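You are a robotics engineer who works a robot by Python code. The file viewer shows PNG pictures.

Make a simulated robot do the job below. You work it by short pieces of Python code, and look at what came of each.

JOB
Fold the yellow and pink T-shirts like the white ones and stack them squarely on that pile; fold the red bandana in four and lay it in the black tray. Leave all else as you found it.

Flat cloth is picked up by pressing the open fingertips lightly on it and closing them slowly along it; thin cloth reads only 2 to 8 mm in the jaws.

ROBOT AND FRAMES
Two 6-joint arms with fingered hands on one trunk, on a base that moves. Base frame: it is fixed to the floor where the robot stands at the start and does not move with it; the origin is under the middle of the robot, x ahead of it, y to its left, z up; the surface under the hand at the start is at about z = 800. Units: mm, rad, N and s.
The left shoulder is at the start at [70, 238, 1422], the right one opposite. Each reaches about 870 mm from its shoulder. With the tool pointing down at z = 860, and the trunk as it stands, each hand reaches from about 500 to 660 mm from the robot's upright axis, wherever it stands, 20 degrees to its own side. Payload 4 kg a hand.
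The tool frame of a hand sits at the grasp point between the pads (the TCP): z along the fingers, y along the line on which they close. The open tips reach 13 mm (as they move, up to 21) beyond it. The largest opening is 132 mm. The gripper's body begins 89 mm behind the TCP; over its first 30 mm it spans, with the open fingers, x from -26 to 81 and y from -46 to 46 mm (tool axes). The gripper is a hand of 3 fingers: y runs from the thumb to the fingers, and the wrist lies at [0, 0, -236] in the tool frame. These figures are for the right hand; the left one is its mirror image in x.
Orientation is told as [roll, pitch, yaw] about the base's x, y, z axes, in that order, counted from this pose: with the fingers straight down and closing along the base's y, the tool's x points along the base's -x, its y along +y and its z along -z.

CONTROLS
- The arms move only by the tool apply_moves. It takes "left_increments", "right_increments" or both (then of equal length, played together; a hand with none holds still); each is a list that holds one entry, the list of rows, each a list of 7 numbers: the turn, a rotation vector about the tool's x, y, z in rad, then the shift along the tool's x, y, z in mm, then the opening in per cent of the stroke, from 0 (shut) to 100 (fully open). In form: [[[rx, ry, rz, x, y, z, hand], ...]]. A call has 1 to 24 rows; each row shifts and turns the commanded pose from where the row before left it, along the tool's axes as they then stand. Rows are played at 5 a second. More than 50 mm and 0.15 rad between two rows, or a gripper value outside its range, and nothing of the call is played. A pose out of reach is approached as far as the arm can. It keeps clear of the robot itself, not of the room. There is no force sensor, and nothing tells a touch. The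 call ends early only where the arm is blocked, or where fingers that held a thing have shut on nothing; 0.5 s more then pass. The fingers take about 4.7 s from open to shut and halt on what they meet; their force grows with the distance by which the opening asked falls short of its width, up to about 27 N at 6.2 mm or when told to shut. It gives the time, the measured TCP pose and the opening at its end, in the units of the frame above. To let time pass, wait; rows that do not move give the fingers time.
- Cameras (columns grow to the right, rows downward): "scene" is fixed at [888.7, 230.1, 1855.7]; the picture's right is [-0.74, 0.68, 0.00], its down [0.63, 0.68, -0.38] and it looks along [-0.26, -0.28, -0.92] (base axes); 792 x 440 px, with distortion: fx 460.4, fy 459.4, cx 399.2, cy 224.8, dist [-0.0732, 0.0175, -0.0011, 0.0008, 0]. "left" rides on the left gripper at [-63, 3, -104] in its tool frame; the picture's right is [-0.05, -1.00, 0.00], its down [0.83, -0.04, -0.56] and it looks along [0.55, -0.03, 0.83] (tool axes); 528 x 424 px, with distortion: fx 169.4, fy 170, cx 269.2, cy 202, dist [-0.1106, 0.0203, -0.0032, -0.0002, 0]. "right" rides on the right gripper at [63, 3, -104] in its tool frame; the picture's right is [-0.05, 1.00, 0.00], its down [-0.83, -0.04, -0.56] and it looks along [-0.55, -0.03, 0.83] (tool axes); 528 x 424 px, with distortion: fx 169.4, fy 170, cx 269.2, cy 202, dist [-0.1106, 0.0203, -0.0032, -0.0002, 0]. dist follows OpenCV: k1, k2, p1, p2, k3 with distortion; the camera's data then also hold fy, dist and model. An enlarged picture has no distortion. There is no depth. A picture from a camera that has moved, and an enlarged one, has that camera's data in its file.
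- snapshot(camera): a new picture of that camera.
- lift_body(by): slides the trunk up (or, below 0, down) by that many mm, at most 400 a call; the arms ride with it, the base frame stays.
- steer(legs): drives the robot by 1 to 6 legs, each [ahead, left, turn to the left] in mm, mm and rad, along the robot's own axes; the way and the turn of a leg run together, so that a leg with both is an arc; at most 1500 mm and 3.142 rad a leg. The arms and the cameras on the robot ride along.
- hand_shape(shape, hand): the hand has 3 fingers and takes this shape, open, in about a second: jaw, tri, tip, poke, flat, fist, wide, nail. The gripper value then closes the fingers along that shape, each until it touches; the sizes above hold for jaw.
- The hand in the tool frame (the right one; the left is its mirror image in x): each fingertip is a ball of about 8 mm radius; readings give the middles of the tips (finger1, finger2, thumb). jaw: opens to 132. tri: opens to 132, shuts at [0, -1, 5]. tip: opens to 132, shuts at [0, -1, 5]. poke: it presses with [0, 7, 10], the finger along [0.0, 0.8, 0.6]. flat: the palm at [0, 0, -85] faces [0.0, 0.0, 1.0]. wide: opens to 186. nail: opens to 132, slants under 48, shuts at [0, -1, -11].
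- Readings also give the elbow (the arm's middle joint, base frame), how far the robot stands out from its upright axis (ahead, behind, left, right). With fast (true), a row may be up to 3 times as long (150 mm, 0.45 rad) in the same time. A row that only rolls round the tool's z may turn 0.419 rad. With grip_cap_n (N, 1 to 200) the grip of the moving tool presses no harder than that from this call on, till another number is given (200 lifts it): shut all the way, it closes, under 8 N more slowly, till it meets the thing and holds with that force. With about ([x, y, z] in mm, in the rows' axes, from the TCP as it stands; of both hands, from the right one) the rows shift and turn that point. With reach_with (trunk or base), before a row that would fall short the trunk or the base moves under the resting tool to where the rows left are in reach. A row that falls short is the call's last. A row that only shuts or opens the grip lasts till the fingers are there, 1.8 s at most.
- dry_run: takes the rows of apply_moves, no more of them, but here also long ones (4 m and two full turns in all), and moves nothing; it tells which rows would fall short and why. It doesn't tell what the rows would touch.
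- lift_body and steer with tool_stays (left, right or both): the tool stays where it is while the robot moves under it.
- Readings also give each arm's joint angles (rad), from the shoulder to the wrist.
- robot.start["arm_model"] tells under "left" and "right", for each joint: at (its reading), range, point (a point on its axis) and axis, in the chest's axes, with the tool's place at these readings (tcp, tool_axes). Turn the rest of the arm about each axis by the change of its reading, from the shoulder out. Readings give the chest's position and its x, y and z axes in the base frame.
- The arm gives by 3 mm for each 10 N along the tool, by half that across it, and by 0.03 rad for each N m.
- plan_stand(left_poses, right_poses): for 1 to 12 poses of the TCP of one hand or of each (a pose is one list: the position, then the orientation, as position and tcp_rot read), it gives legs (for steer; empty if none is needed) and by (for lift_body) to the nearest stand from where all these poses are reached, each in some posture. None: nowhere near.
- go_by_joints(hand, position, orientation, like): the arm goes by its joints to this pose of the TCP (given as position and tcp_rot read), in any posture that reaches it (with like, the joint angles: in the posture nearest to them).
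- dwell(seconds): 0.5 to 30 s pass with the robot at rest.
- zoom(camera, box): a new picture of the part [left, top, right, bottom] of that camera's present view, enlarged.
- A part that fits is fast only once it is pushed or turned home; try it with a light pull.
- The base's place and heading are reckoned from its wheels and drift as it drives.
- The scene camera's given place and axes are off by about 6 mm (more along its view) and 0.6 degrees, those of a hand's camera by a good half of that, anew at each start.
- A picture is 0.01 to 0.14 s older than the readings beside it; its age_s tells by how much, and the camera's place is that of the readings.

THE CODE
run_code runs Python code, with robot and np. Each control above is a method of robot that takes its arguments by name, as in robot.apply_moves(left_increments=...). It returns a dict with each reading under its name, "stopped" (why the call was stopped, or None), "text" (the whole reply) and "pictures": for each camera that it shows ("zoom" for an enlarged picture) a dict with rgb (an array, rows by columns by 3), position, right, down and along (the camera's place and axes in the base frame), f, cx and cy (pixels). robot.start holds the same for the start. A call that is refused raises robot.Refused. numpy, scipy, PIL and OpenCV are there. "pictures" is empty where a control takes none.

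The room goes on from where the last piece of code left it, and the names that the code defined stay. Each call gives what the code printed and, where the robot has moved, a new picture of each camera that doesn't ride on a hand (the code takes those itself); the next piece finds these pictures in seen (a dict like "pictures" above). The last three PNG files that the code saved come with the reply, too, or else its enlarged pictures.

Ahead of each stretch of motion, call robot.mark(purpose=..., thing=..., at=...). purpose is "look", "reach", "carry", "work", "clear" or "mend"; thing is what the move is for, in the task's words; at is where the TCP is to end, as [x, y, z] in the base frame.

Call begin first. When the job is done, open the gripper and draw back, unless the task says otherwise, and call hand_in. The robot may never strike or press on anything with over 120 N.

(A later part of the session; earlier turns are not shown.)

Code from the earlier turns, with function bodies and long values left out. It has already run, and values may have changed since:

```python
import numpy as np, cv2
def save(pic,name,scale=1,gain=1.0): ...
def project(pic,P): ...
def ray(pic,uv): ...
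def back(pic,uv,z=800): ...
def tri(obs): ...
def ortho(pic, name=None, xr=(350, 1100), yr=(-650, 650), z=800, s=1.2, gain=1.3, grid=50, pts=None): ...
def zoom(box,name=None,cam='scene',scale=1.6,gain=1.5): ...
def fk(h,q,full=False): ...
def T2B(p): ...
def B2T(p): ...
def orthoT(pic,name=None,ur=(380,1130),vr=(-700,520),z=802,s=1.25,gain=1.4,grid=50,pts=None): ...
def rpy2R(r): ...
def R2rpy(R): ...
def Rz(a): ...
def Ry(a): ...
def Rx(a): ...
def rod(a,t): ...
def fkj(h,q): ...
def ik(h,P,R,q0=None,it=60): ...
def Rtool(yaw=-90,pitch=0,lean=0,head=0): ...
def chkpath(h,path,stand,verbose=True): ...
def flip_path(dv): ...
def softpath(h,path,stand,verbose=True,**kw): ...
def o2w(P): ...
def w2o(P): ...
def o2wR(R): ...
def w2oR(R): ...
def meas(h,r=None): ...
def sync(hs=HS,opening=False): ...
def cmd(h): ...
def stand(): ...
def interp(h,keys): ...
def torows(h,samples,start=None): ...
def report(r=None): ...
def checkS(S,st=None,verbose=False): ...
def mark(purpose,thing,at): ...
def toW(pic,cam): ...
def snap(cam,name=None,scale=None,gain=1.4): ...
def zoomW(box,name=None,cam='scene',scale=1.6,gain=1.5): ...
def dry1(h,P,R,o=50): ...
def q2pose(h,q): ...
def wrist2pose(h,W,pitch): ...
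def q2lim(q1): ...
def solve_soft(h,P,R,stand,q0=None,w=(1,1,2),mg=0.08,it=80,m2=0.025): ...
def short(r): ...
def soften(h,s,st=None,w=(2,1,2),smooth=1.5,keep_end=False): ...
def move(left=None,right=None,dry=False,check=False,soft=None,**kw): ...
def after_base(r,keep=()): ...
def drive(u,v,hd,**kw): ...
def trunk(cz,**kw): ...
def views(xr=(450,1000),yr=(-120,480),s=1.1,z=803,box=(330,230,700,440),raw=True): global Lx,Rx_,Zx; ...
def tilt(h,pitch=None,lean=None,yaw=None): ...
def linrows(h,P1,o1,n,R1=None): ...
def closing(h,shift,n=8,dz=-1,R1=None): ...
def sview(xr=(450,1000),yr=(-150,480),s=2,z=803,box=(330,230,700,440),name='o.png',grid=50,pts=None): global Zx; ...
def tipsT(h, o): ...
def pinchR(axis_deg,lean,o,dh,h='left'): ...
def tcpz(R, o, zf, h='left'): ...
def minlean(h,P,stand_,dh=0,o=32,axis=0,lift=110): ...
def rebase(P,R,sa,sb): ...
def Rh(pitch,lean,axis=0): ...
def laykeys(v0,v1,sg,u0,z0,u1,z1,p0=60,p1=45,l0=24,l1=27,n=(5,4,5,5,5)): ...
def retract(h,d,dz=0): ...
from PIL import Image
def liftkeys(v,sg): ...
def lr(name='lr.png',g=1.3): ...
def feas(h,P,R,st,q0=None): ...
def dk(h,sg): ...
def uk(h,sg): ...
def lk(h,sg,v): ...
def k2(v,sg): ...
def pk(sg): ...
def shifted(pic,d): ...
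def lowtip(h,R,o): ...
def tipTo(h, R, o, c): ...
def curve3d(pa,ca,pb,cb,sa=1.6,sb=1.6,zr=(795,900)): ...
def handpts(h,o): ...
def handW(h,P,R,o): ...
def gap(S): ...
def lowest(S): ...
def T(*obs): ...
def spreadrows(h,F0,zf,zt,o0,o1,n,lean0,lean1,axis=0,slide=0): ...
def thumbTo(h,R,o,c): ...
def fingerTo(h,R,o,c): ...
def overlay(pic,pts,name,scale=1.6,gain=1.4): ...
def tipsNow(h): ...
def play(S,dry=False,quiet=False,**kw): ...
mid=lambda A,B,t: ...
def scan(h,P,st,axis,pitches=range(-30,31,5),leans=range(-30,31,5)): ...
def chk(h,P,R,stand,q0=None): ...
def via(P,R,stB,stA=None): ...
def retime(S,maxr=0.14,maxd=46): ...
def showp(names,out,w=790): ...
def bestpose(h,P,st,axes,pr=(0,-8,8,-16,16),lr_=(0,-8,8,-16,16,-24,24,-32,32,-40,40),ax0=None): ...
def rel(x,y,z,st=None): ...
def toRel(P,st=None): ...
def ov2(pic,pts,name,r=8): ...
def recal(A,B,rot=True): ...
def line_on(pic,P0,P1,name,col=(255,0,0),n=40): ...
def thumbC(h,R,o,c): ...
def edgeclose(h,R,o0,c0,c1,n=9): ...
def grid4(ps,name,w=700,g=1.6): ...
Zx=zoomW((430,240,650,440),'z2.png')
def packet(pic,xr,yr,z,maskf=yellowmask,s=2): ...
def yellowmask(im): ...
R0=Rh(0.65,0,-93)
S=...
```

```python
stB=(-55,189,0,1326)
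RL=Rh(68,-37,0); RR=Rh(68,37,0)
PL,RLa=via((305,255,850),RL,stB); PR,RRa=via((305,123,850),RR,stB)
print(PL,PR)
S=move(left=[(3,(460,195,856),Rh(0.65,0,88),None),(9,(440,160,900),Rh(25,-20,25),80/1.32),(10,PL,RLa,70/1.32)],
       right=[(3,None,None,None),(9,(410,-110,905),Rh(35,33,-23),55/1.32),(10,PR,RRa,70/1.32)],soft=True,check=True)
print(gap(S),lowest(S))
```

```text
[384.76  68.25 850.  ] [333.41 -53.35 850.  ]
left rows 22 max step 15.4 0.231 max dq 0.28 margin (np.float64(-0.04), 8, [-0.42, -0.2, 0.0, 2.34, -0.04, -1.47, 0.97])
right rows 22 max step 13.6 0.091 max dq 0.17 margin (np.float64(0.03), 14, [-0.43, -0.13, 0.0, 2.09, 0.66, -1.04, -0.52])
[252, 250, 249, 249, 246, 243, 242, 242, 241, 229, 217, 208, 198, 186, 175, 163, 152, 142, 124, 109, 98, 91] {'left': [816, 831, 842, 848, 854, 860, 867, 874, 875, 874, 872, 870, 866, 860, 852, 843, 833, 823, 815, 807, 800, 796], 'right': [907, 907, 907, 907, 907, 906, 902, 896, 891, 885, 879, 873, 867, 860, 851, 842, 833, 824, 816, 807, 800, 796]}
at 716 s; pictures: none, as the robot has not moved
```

```python
PL,RLa=via((305,255,895),RL,stB); PR,RRa=via((305,123,895),RR,stB)
S=move(left=[(3,(462,195,856),Rh(0.65,-2,88),None),(10,(440,160,905),Rh(22,-26,28),80/1.32),(10,PL,RLa,70/1.32)],
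       right=[(3,None,None,None),(10,(410,-110,915),Rh(35,33,-23),55/1.32),(10,PR,RRa,70/1.32)],soft=True,check=True)
print(gap(S),lowest(S))
try:
    play(S,dry=True)
except Exception as e: print(e)
```

```text
left rows 23 max step 14.8 0.195 max dq 0.26 margin (np.float64(-0.02), 8, [-0.37, -0.18, 0.0, 2.33, -0.04, -1.56, 1.15])
right rows 23 max step 12.0 0.082 max dq 0.15 margin (np.float64(0.03), 14, [-0.35, -0.13, 0.0, 2.14, 0.58, -1.19, -0.37])
[252, 250, 249, 249, 247, 244, 243, 242, 242, 238, 232, 221, 211, 201, 190, 179, 167, 157, 144, 125, 110, 98, 91] {'left': [816, 831, 842, 848, 855, 861, 867, 873, 880, 881, 880, 879, 877, 874, 870, 866, 861, 857, 853, 850, 846, 842, 840], 'right': [907, 907, 907, 907, 907, 908, 906, 902, 899, 895, 891, 887, 883, 879, 875, 871, 866, 862, 857, 853, 848, 843, 840]}
DRY: ["left hand would fall short: row 9, 10, 11, 12, 13, 14, 15, 16, 17, 18, 19, 20, 21, 22, 23, 24 (row 9: the arm would meet the robot's body; short by 5.0 mm and 0.14 rad; another posture of the arm reaches the last pose; with reach_with the robot looks for a place from which the rows are in reach)"]
at 716 s; pictures: scene
```

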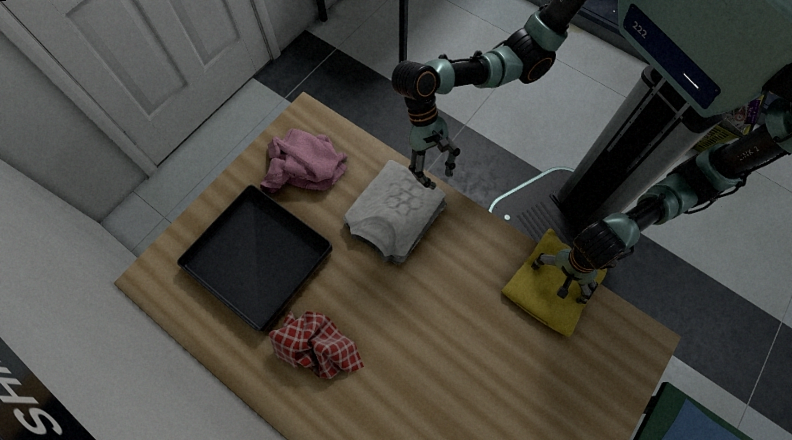

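```python
hd=stand()[2]
def Rr(p,l,a,roll): return Rh(p,l,a)@Rz(-np.radians(roll))
S=move(left=[(3,(464,195,856),Rr(0,-3,hd,111),None),(9,(470,135,905),Rr(16,-26,hd,50),80/1.32),(11,PL,RLa,70/1.32)],
       right=[(3,None,None,None),(9,(420,-120,915),Rh(30,33,-23),55/1.32),(11,PR,RRa,70/1.32)],soft=True,check=True)
print(gap(S),lowest(S))
mark('reach','yellow T-shirt',(380,249,800))
play(S)
drive(-55,189,0)
views(xr=(280,720),yr=(-20,420),s=1.4,z=812,box=(400,200,720,400)); lr()
```

```text
left rows 23 max step 14.8 0.185 max dq 0.3 margin (np.float64(0.03), 19, [-0.67, -0.13, 0.0, 2.15, 0.91, -0.79, -0.75])
right rows 23 max step 12.6 0.078 max dq 0.15 margin (np.float64(0.03), 16, [-0.48, -0.13, 0.0, 2.14, 0.71, -1.01, -0.58])
[252, 251, 251, 251, 249, 246, 244, 237, 229, 222, 215, 208, 200, 191, 180, 169, 159, 148, 134, 119, 106, 97, 91] {'left': [816, 829, 840, 845, 851, 855, 860, 864, 869, 873, 877, 880, 882, 886, 885, 877, 870, 862, 856, 851, 848, 843, 840], 'right': [907, 907, 907, 907, 907, 908, 905, 901, 897, 893, 889, 886, 882, 878, 873, 869, 864, 860, 856, 852, 847, 843, 840]}
l [384.8  67.8 894.3] err [ 0.  -0.5 -0.7] rot [ 0. -0.  0.] open 68.3 tips [[-12.5, 42.2, 5.4], [12.2, 41.9, 5.3], [-0.2, -43.1, 3.8]]
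r [333.4 -53.8 894.5] err [ 0.  -0.4 -0.5] rot [ 0.  0. -0.] open 69.4 tips [[12.3, 43.2, 6.0], [-12.0, 42.3, 5.4], [-0.2, -43.9, 4.5]]
stand [  27.4  147.5  -22.9 1326. ] t 722.5 stopped None
l [306.5 255.2 894. ] err [0. 0. 0.] rot [0. 0. 0.] open 69.4 tips [[-11.6, 42.7, 5.2], [11.4, 42.3, 4.8], [0.2, -44.1, 5.5]]
r [307.  122.9 894.4] err [0. 0. 0.] rot [0. 0. 0.] open 69.4 tips [[12.3, 43.2, 6.0], [-12.0, 42.3, 5.4], [-0.2, -43.9, 4.5]]
stand [ -53.4  189.    -0.  1326. ] t 724.3 stopped None
at 724 s; pictures: scene, z1.png, o.png, lr.png
```

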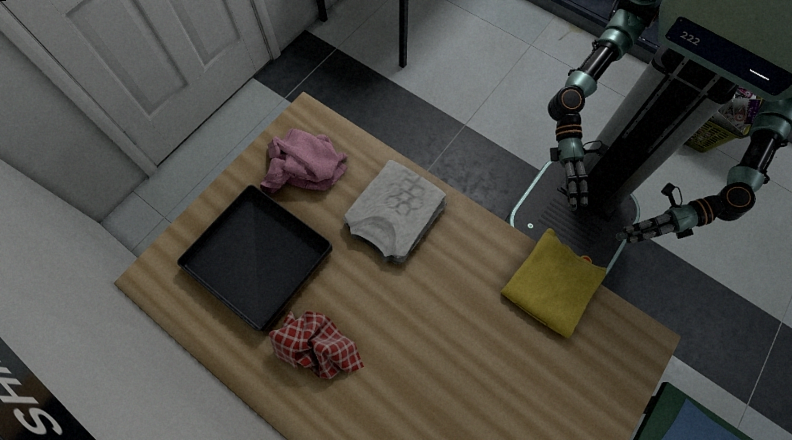

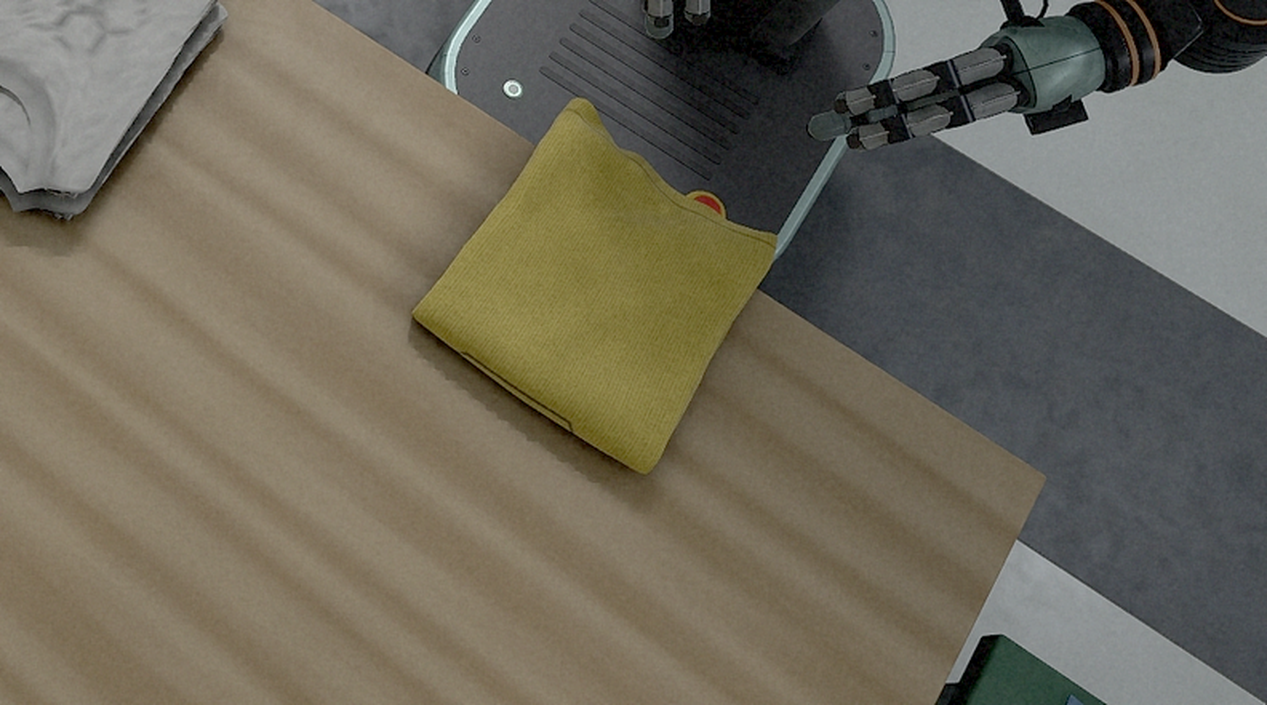

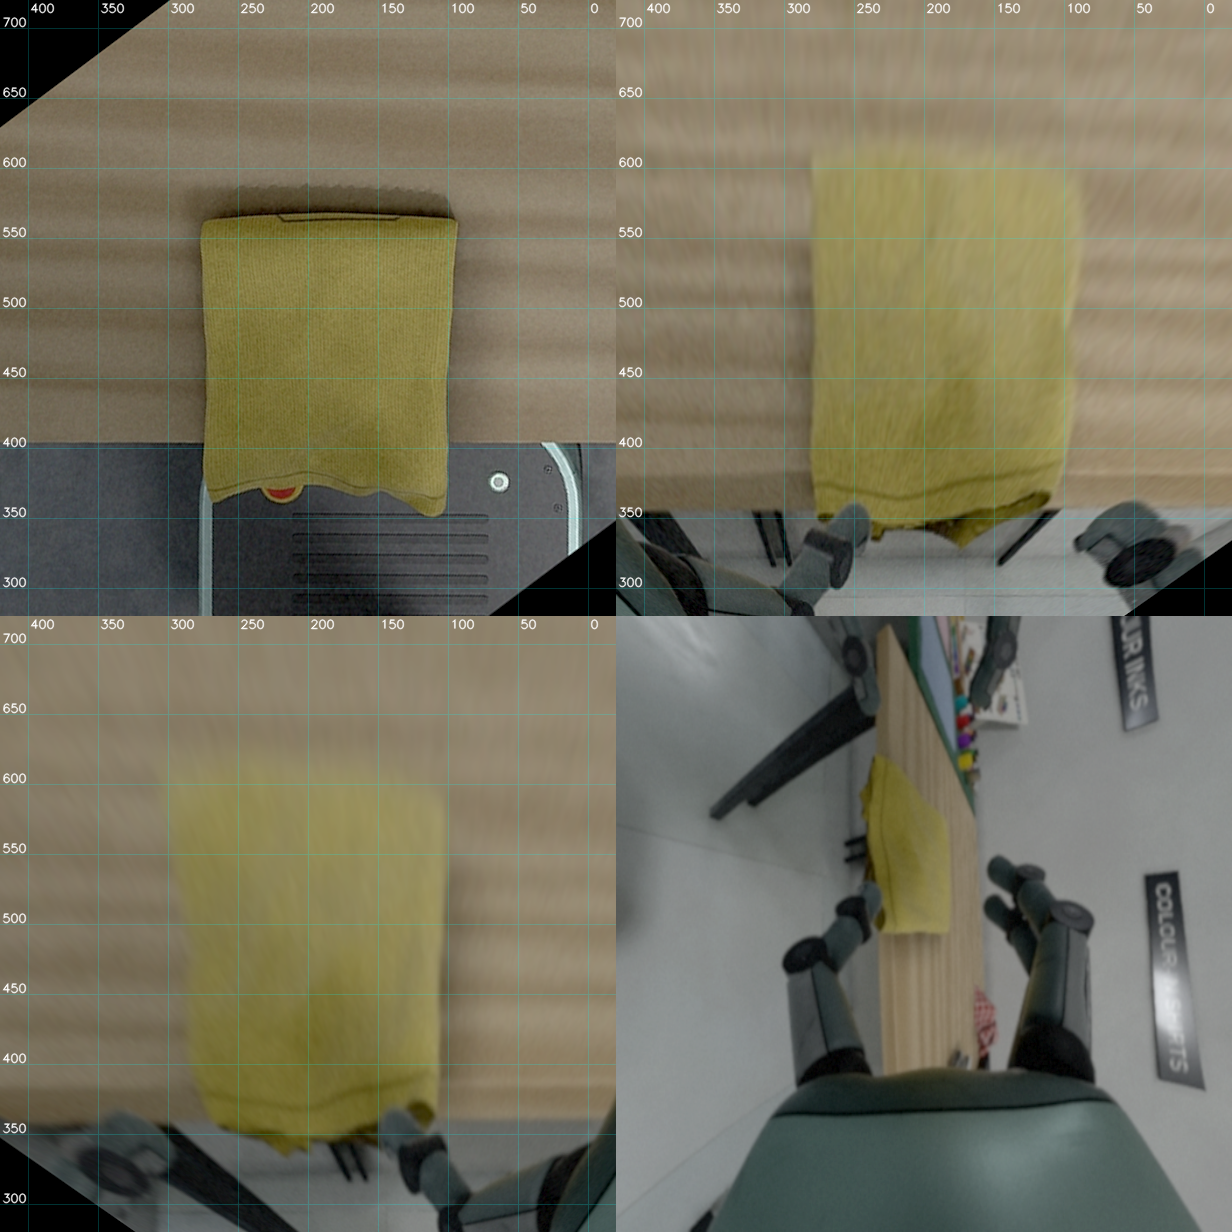

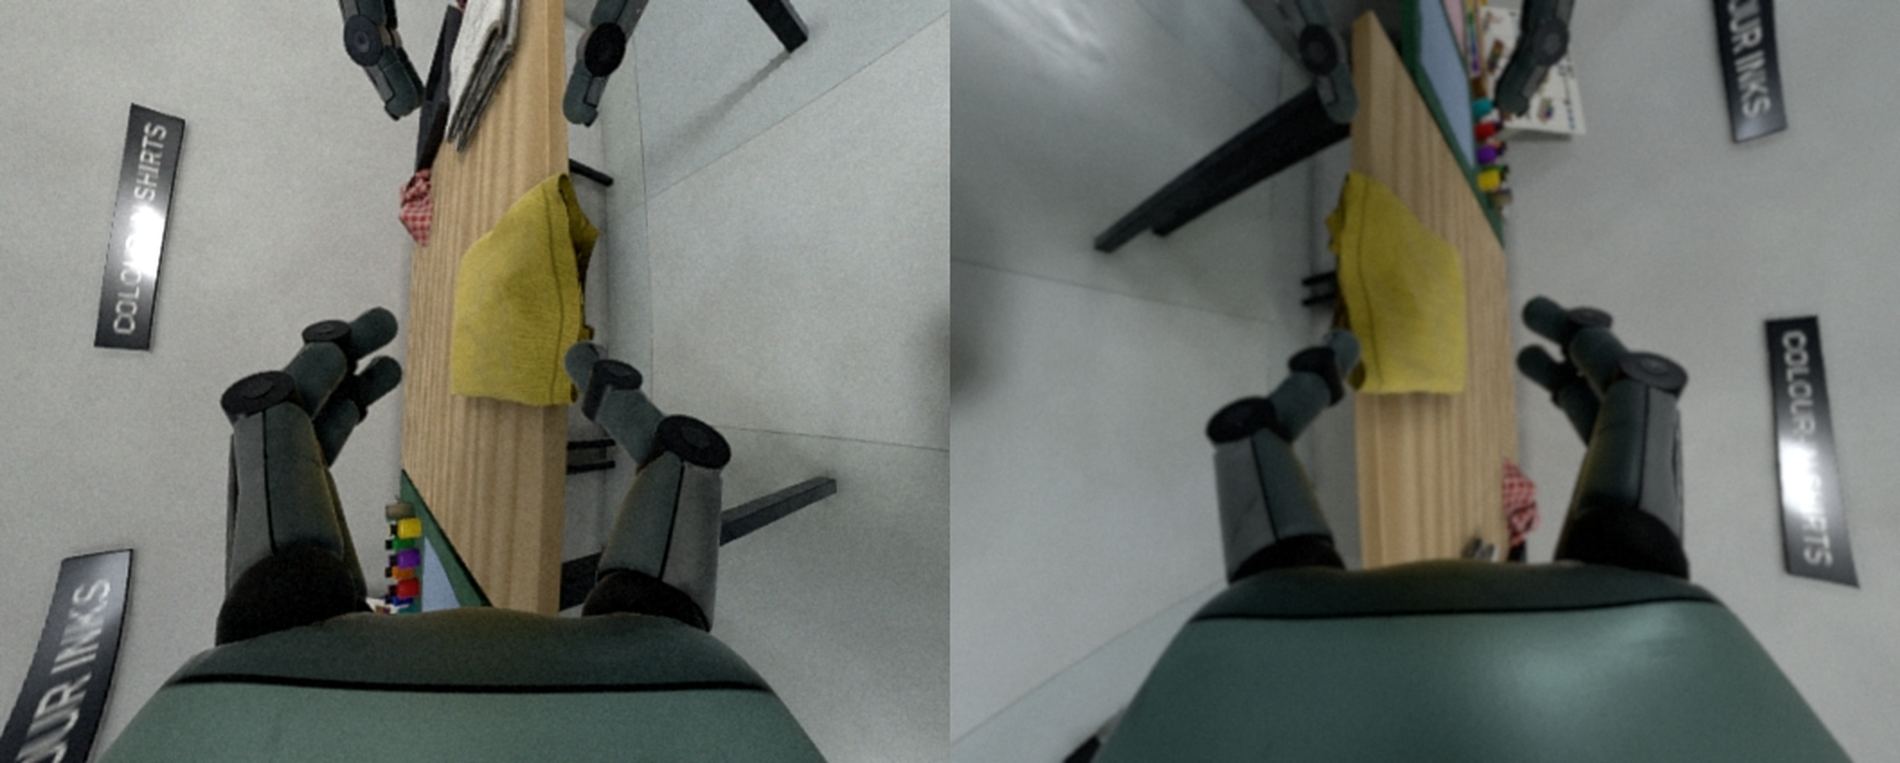

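```python
S=move(left=[(8,(312,251,803),RL,76/1.32)],right=[(8,(312,127,803),RR,76/1.32)],soft=True,check=True)
print(gap(S)); play(S)
views(xr=(280,720),yr=(-20,420),s=1.4,z=812,box=(460,190,680,330)); lr()
overlay(Zx,list(tipsNow('left'))+list(tipsNow('right')),'z1.png')
zl=zoomW((180,60,380,260),'zl.png',cam='left'); zr=zoomW((150,60,350,260),'zr.png',cam='right')
a,b=Image.open('zl.png'),Image.open('zr.png'); Image.fromarray(np.hstack([np.array(a),np.array(b)])).save('zz.png'); print(a.size)
```

```text
left rows 8 max step 15.0 0.003 max dq 0.06 margin (np.float64(0.03), 0, [-0.7, -0.13, 0.0, 2.02, 1.29, -0.73, -1.36])
right rows 8 max step 15.0 0.004 max dq 0.06 margin (np.float64(0.03), 0, [-0.69, -0.13, 0.0, 2.02, 1.3, -0.73, -1.36])
[91, 90, 88, 87, 86, 84, 83, 83]
l [310.8 251.3 802.7] err [-1.2  0.3 -0.3] rot [-0.  0.  0.] open 75.6 tips [[-12.3, 45.2, 4.7], [12.1, 46.2, 5.2], [-0.3, -46.3, 3.7]]
r [311.2 126.9 803.4] err [-0.8 -0.1  0.4] rot [-0. -0.  0.] open 76.7 tips [[11.4, 46.4, 6.2], [-11.8, 45.8, 4.4], [0.2, -47.5, 3.7]]
stand [ -53.6  189.    -0.  1326. ] t 726.3 stopped None
(844, 680)
at 726 s; pictures: scene, zl.png, zr.png, zz.png
```

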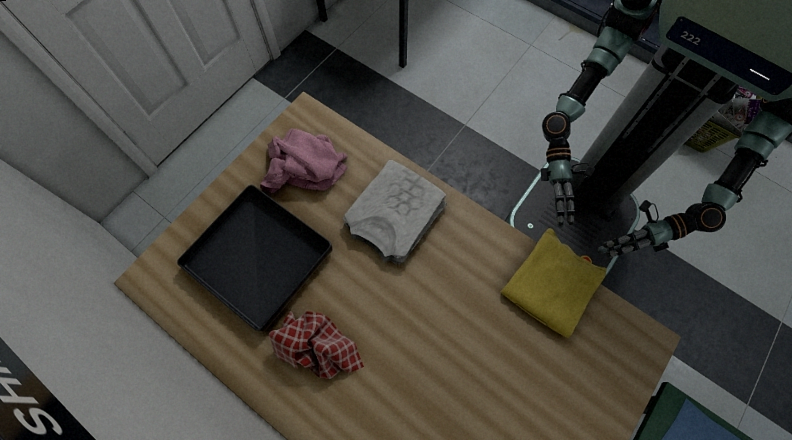

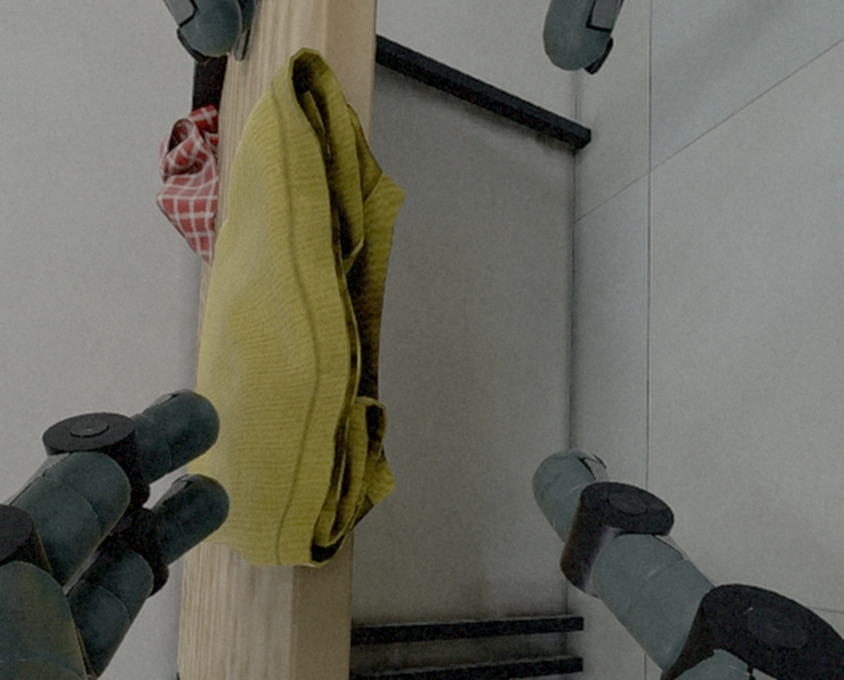

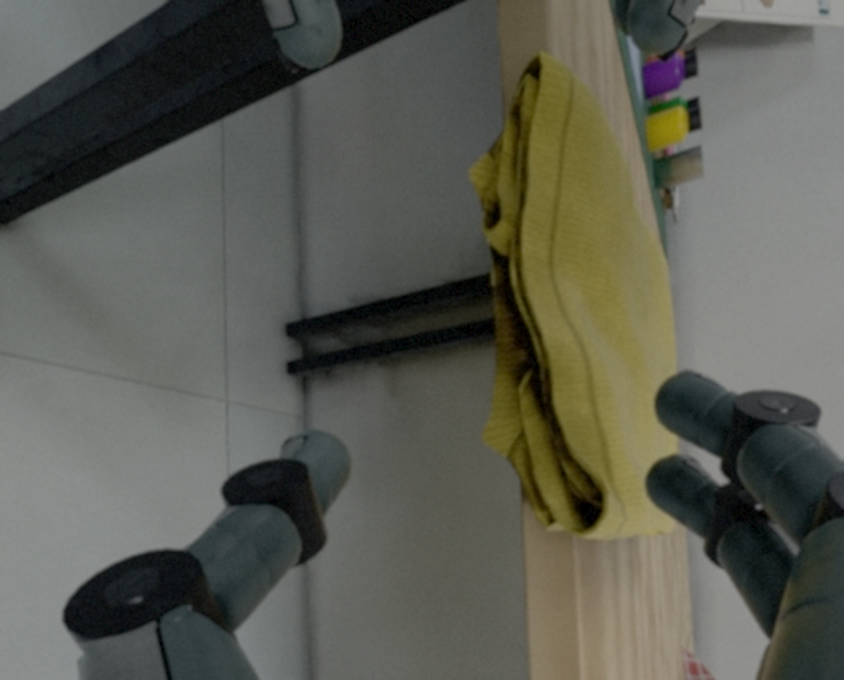

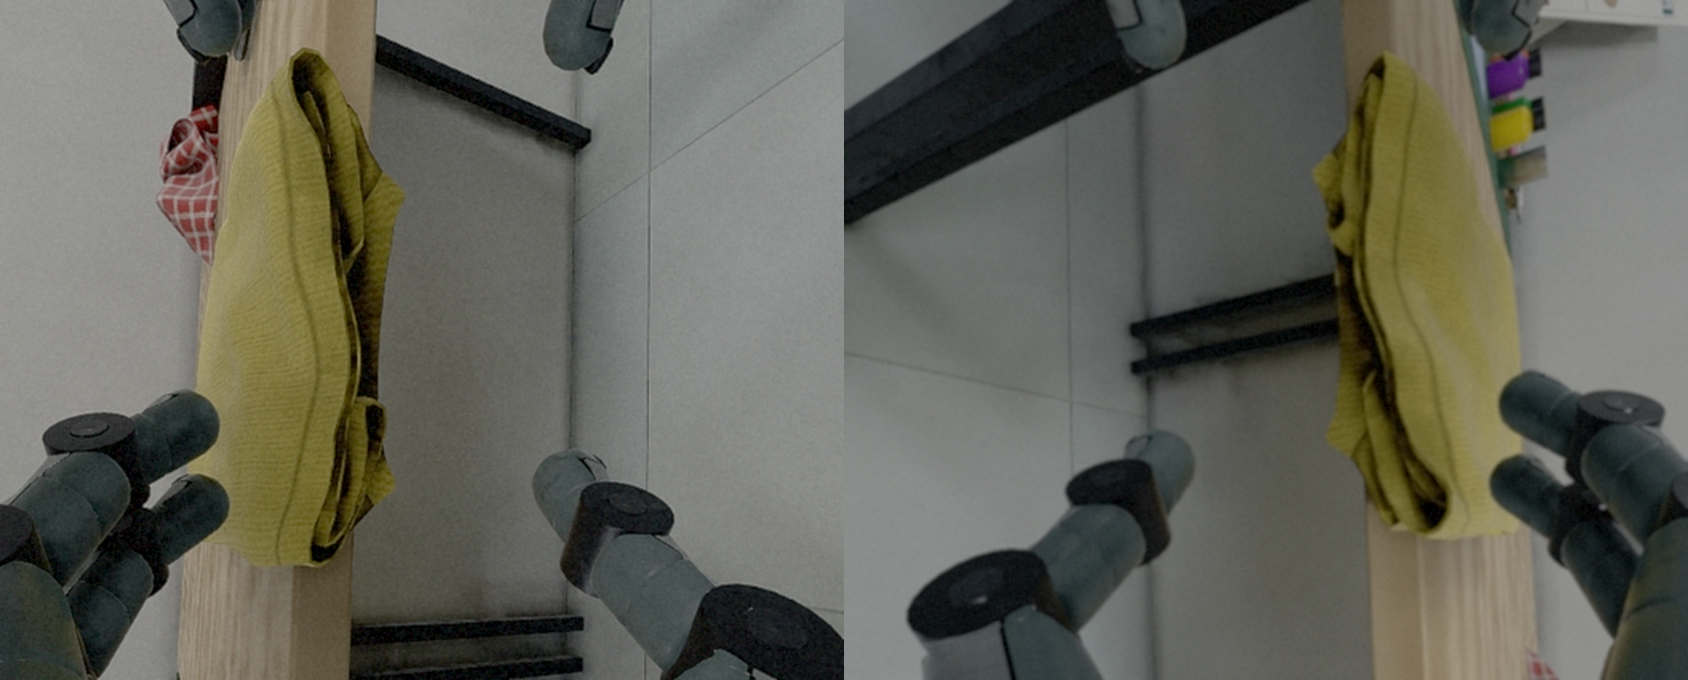

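```python
print('collar R'); T((zl,(403,197)),(zr,(484,440)))
print('collar L'); T((zl,(394,485)),(zr,(470,176)))
print('hem R'); T((zl,(303,48)),(zr,(592,537)))
print('hem L'); T((zl,(322,565)),(zr,(542,52)))
for pc,pts in ((zl,[(375,20),(352,660)]),(zr,[(498,10),(530,660)])):
    for z in (775,):
        print('table lower edge',np.round(back(pc,np.array(pts)/1.6,z)))
for pc,pts in ((zl,[(292,660)]),(zr,[(583,660)])):
    print('table upper edge',np.round(back(pc,np.array(pts)/1.6,800)))
overlay(Zx,list(tipsNow('left'))+list(tipsNow('right')),'z1.png')
```

```text
collar R
[372. 143. 774.] [[-2.8, -0.1], [-2.9, 0.1]]
collar L
[379. 250. 769.] [[-2.6, -0.1], [-2.5, 0.0]]
hem R
[365. 108. 814.] [[-1.0, -0.2], [-1.0, 0.1]]
hem L
[369. 279. 801.] [[-7.0, -0.5], [-6.6, 0.6]]
table lower edge [[402.  47. 775.]
 [395. 318. 775.]]
table lower edge [[407. 343. 775.]
 [412.  54. 775.]]
table upper edge [[391. 316. 800.]]
table upper edge [[404.  58. 800.]]
at 726 s; pictures: z1.png
```

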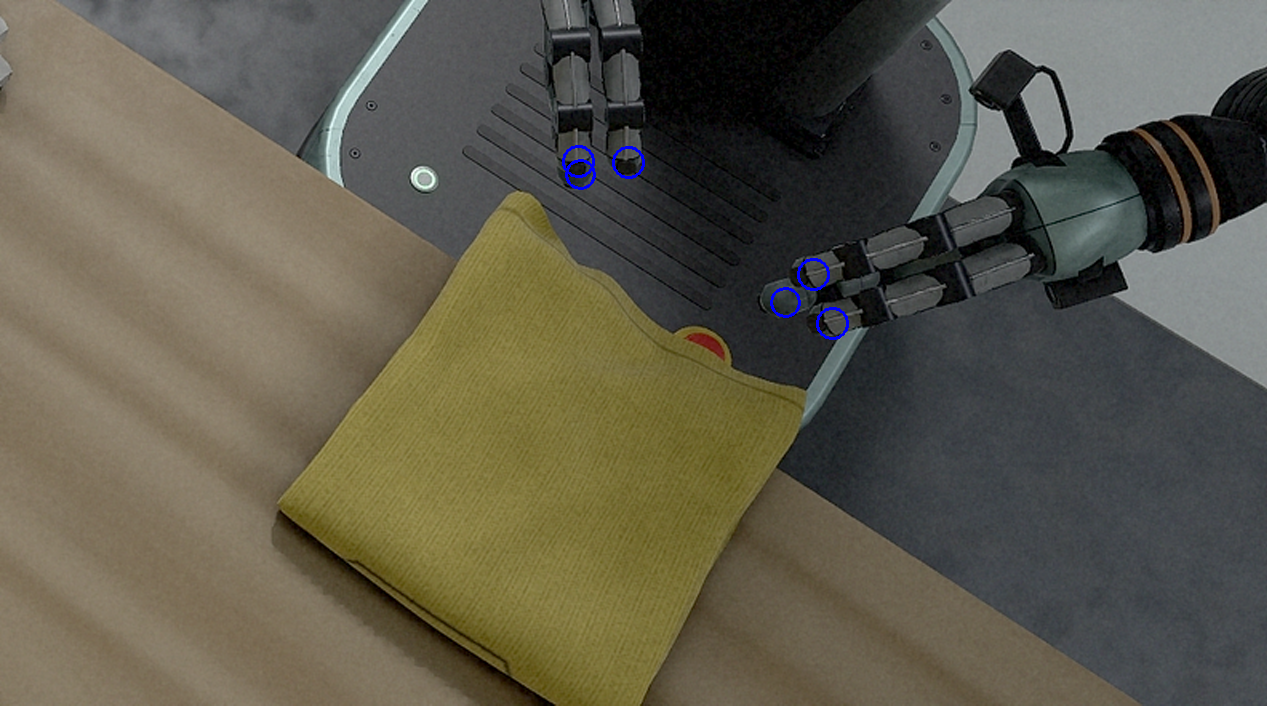

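```python
K={}
for h,R,v in (('left',RL,256),('right',RR,130)):
    a=interp(h,[(3,thumbC(h,R,76,(345,v,753)),R,76/1.32),(4,thumbC(h,R,76,(388,v,753)),R,76/1.32)])
    K[h]=a+edgeclose(h,R,76,(388,v,753),(388,v,794),14)
    K[h]=soften(h,K[h])
checkS(K); print(gap(K))
for P,R,o in K['left'][5::2]: print(np.round(P+tipsT('left',max(o*1.32,10))@R.T).tolist())
mark('reach','yellow T-shirt',K['left'][-1][0])
play(K)
views(xr=(280,720),yr=(-20,420),s=1.4,z=812,box=(460,190,680,330)); lr()
```

```text
left rows 23 max step 19.2 0.0 max dq 0.05 margin (np.float64(0.06), 0, [-0.54, -0.1, 0.0, 1.65, 1.57, -0.66, -1.68])
right rows 23 max step 18.9 0.0 max dq 0.05 margin (np.float64(0.05), 0, [-0.54, -0.11, 0.0, 1.65, 1.56, -0.66, -1.69])
[85, 88, 89, 89, 89, 89, 89, 89, 89, 89, 89, 89, 89, 89, 89, 89, 89, 89, 89, 89, 89, 89, 89]
[[425.0, 265.0, 836.0], [411.0, 246.0, 841.0], [382.0, 256.0, 753.0]]
[[429.0, 265.0, 834.0], [415.0, 246.0, 839.0], [388.0, 256.0, 756.0]]
[[425.0, 265.0, 830.0], [411.0, 246.0, 835.0], [388.0, 256.0, 762.0]]
[[420.0, 265.0, 825.0], [407.0, 246.0, 831.0], [388.0, 256.0, 768.0]]
[[416.0, 265.0, 821.0], [403.0, 246.0, 827.0], [388.0, 256.0, 774.0]]
[[412.0, 265.0, 817.0], [399.0, 246.0, 822.0], [388.0, 256.0, 779.0]]
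[[408.0, 265.0, 813.0], [395.0, 246.0, 818.0], [388.0, 256.0, 785.0]]
[[405.0, 265.0, 811.0], [392.0, 246.0, 816.0], [387.0, 256.0, 789.0]]
[[404.0, 265.0, 811.0], [391.0, 246.0, 817.0], [386.0, 256.0, 789.0]]
l [387.9 257.6 806.8] err [-0.7 -0.6  3.7] rot [-0. -0.  0.] open 14.0 tips [[-11.4, 12.0, 3.0], [12.3, 13.5, 3.5], [-0.4, -7.5, 0.9]]
r [388.3 128.  806.4] err [-0.3  0.1  3.3] rot [ 0.   -0.01 -0.  ] open 14.0 tips [[12.1, 10.8, 2.5], [-11.6, 14.3, 4.1], [-0.1, -7.3, 1.4]]
stand [ -53.5  189.    -0.  1326.1] t 731.4 stopped None
at 731 s; pictures: scene, z1.png, o.png, lr.png
```

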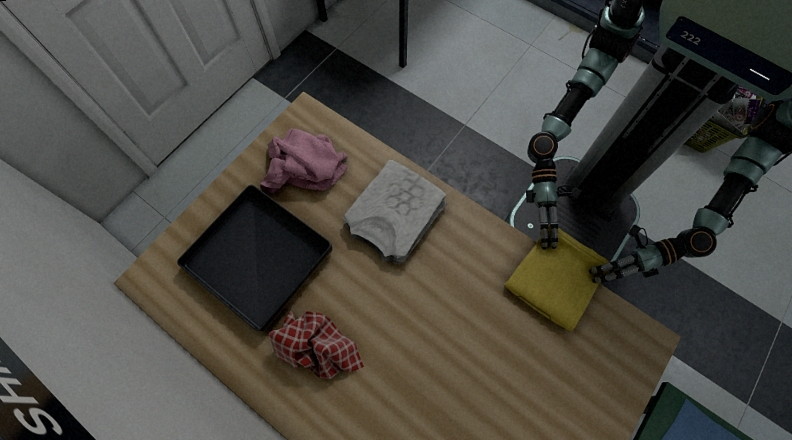

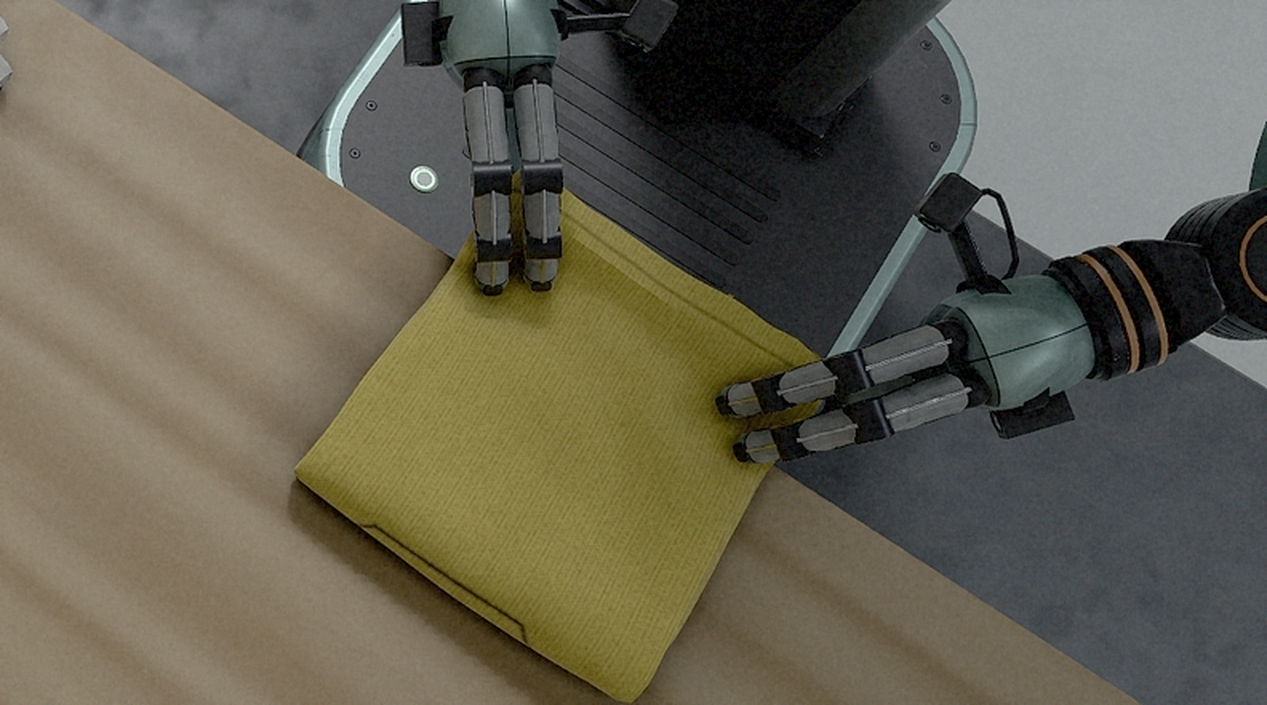

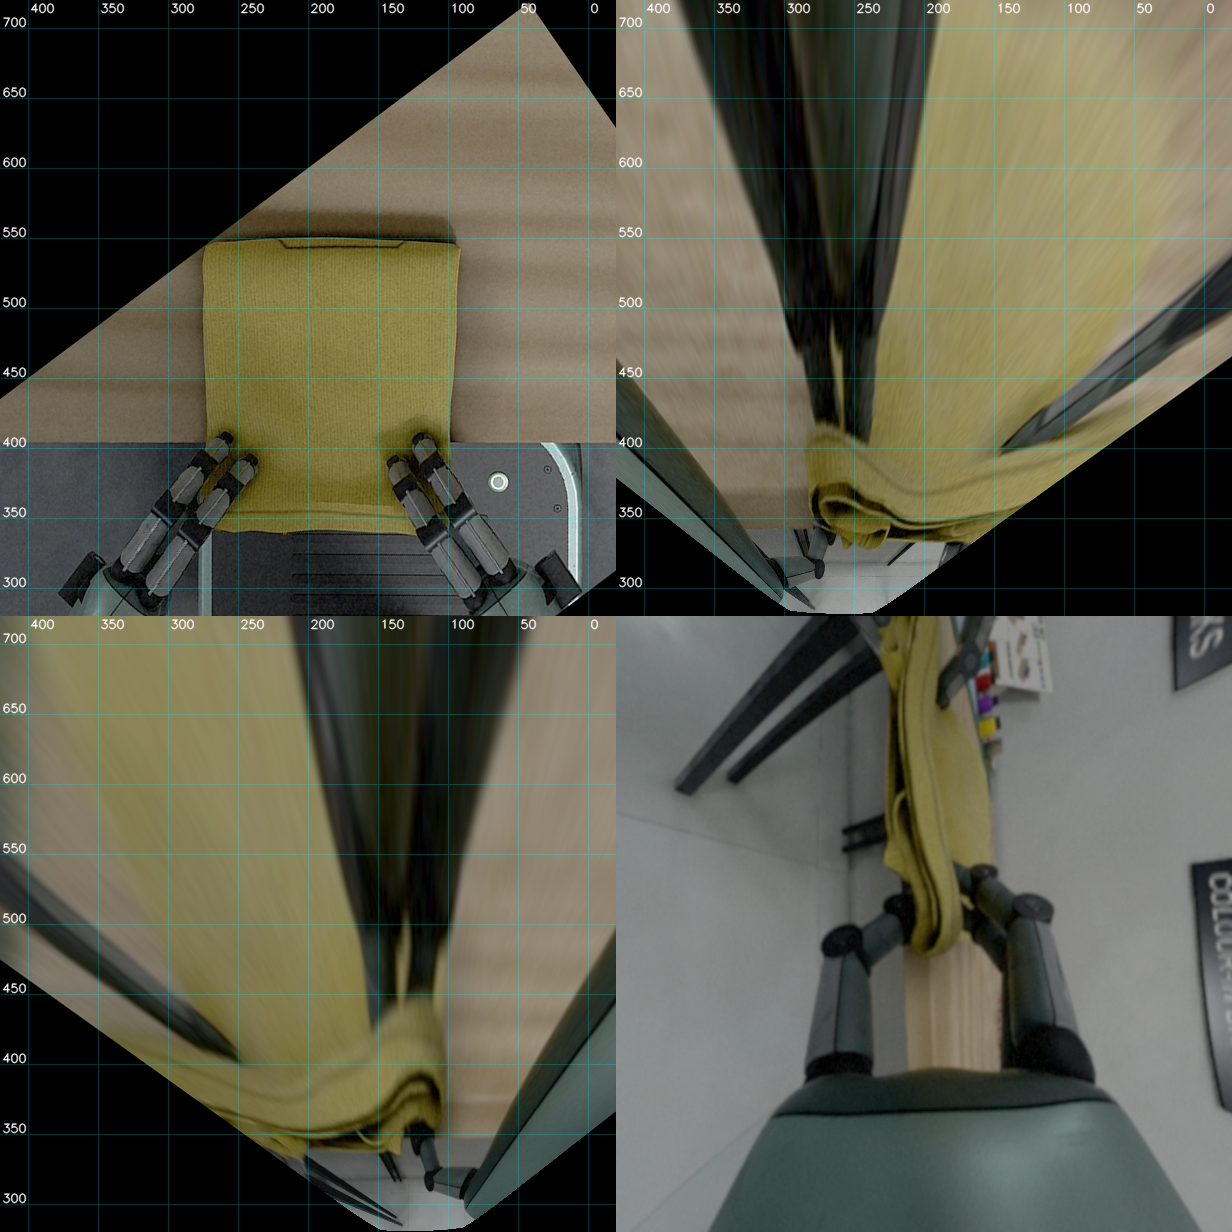

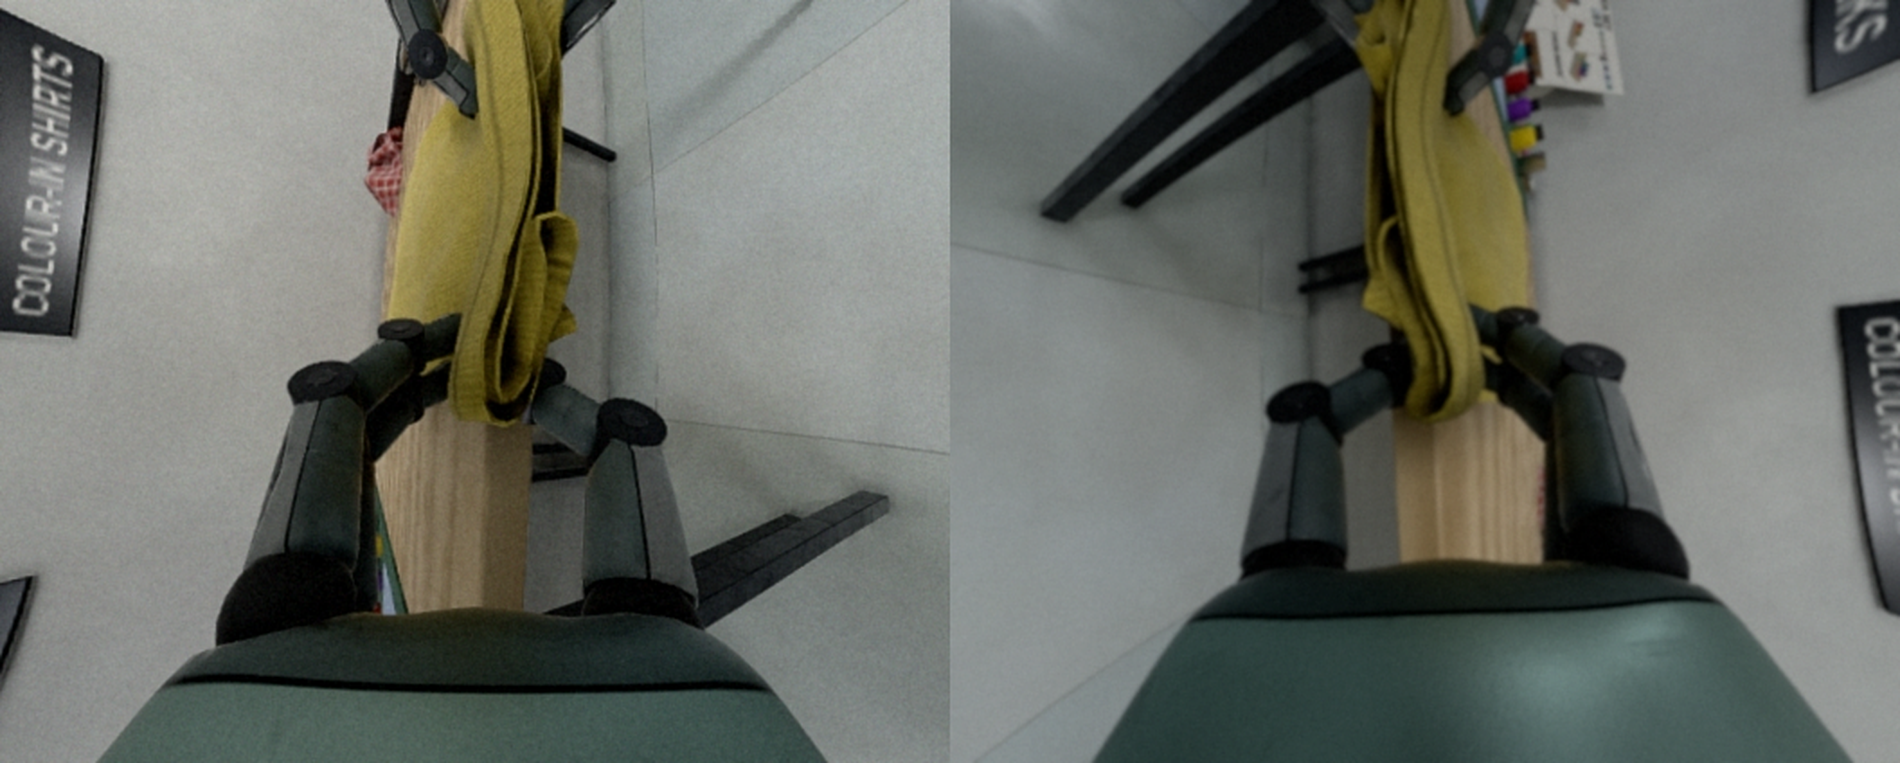

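```python
Wp=zoomW((320,140,470,280),'w.png')
ortho(Wp,'wo.png',xr=(380,720),yr=(-400,-60),z=834,s=3,gain=1.4,grid=25)
for cz in (1326,1360,1400):
  for ru in (90,120,150,180):
    st=(ru,-225,0,cz); out=[]
    for u,z,ps in [(436,1005,(0,10,20,30)),(490,985,(-10,0,10)),(545,945,(-25,-15,-5)),(598,866,(-50,-45,-40,-35,-30,-25,-20))]:
        out.append(next(((p,l) for p in ps for l in (-37,-42,-32) if feas('left',(u,-225+63,z),Rh(p,l,0),st)),None))
    print(cz,ru,out)
```

```text
1326 90 [None, (10, -42), (-5, -42), (-35, -37)]
1326 120 [None, (10, -42), None, (-45, -37)]
1326 150 [None, (10, -42), None, (-25, -42)]
1326 180 [None, None, None, (-20, -42)]
1360 90 [(10, -42), (0, -42), (-5, -37), (-30, -37)]
1360 120 [None, (10, -42), (-5, -37), (-40, -37)]
1360 150 [None, (10, -42), (-5, -42), (-45, -37)]
1360 180 [None, (10, -42), (-5, -42), (-35, -42)]
1400 90 [(0, -42), (0, -37), (-25, -42), (-25, -37)]
1400 120 [(0, -42), (0, -42), (-15, -37), (-30, -37)]
1400 150 [(0, -42), (0, -42), (-15, -42), (-40, -37)]
1400 180 [None, (0, -42), (-15, -42), (-45, -37)]
at 731 s; pictures: w.png, wo.png
```

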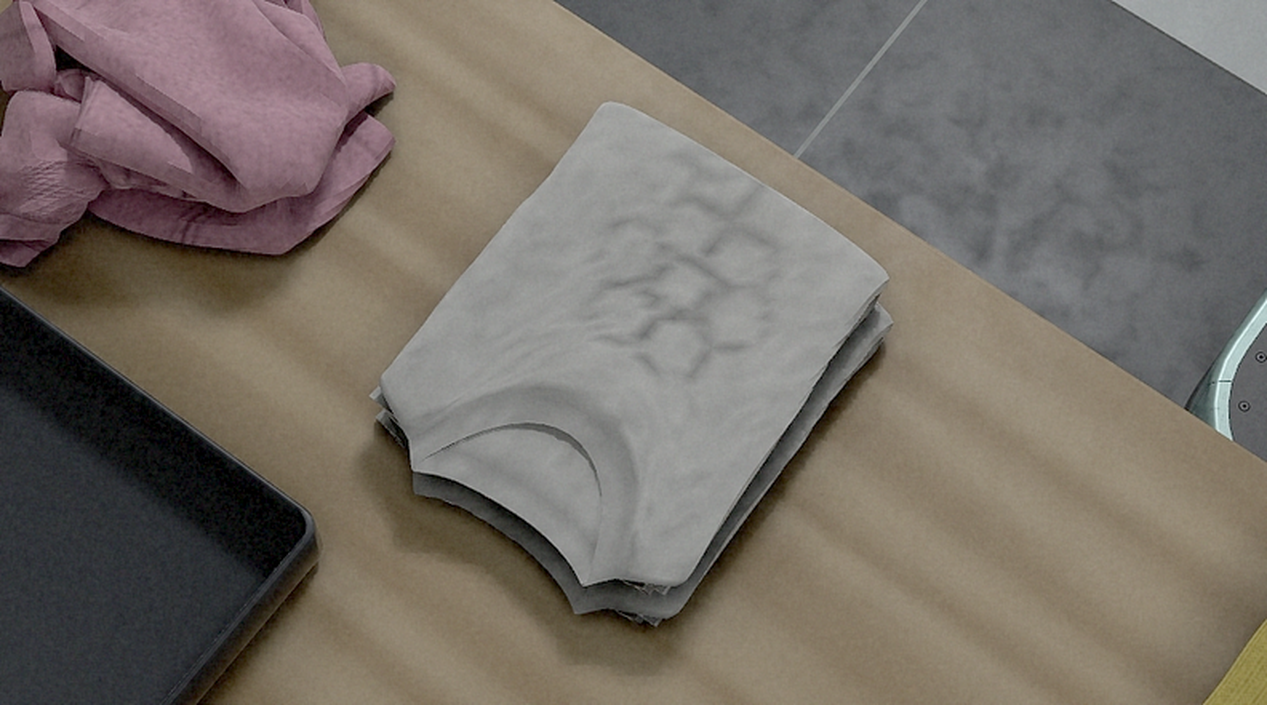

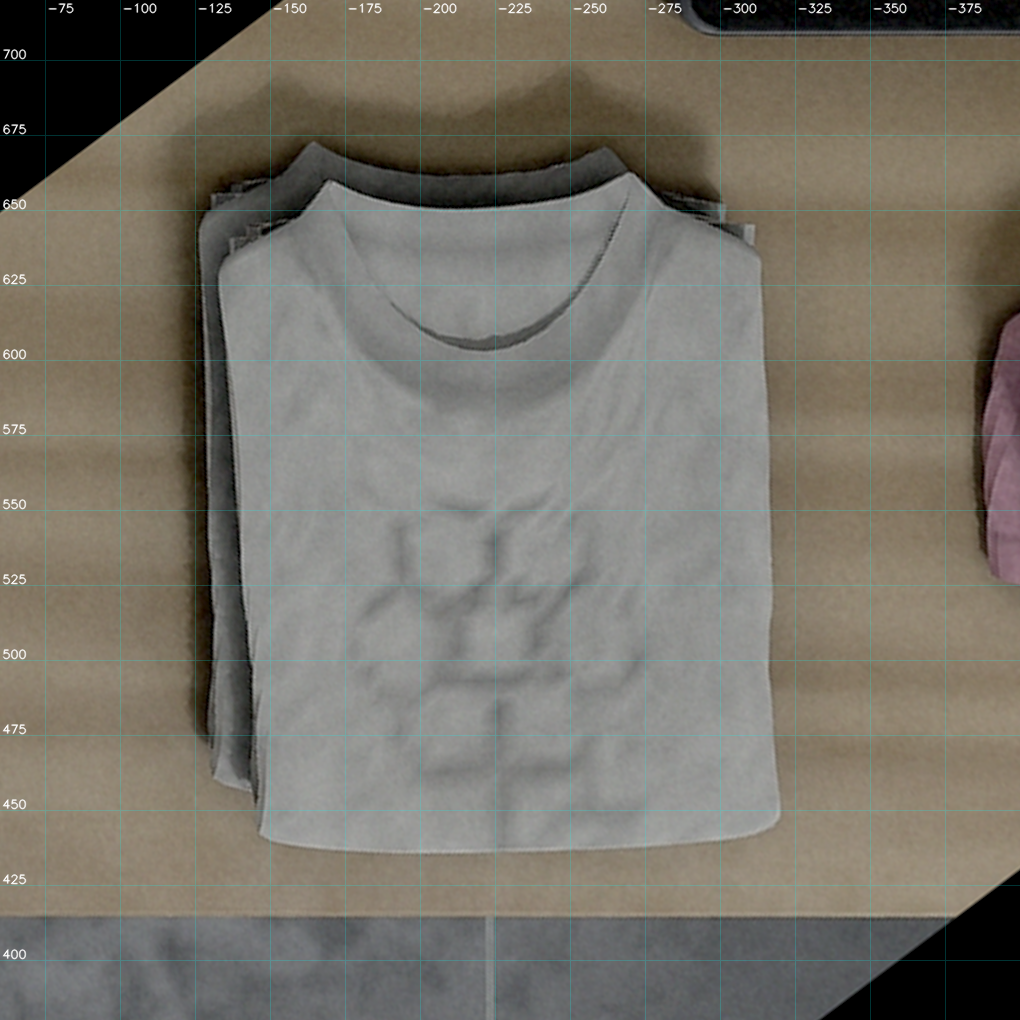

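```python
mark('carry','yellow T-shirt',(430,-163,1015))
trunk(1400)
vl,vr=256.5,129.5
S=move(left=[(6,(400,vl,955),Rh(35,-37,0),0),(4,(365,vl,1005),Rh(16,-38,0),0),(7,(232,vl,1018),Rh(2,-42,0),0)],
       right=[(6,(400,vr,955),Rh(35,37,0),0),(4,(365,vr,1005),Rh(16,38,0),0),(7,(232,vr,1018),Rh(2,42,0),0)],soft=True,check=True)
print(gap(S)); play(S)
Lx=snap('left');Rx_=snap('right');lr(); Zx=zoomW((460,130,720,330),'z1.png')
```

```text
l [387.5 258.3 876.5] err [0. 0. 0.] rot [0. 0. 0.] open 10.8 tips [[-12.1, 11.4, 4.4], [11.7, 12.6, 3.6], [-0.6, -9.1, 2.6]]
r [388.1 128.  877.3] err [0. 0. 0.] rot [0. 0. 0.] open 12.4 tips [[11.6, 10.8, 5.5], [-12.0, 12.1, 3.9], [-0.1, -7.3, 1.4]]
stand [ -53.6  189.    -0.  1399.9] t 732.8 stopped None
left rows 17 max step 24.1 0.114 max dq 0.27 margin (np.float64(0.03), 7, [-0.14, -0.13, 0.0, 2.04, 0.55, -1.53, -0.1])
right rows 17 max step 24.1 0.116 max dq 0.26 margin (np.float64(0.03), 3, [-0.31, -0.13, 0.0, 1.86, 0.76, -0.97, -0.63])
[89, 88, 87, 87, 86, 86, 86, 86, 86, 86, 86, 86, 86, 86, 87, 87, 87]
l [ 231.6  256.4 1018.5] err [-0.4 -0.1  0.5] rot [-0. -0.  0.] open 10.0 tips [[-12.0, 11.5, 4.1], [11.7, 12.6, 3.6], [0.3, -9.9, 3.0]]
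r [ 231.3  129.2 1018.7] err [-0.7 -0.3  0.7] rot [ 0.  0. -0.] open 11.9 tips [[11.6, 10.8, 5.5], [-12.0, 12.1, 3.9], [0.0, -7.8, 0.8]]
stand [ -53.6  189.    -0.  1399.9] t 737.1 stopped None
at 738 s; pictures: scene, lr.png, z1.png
```

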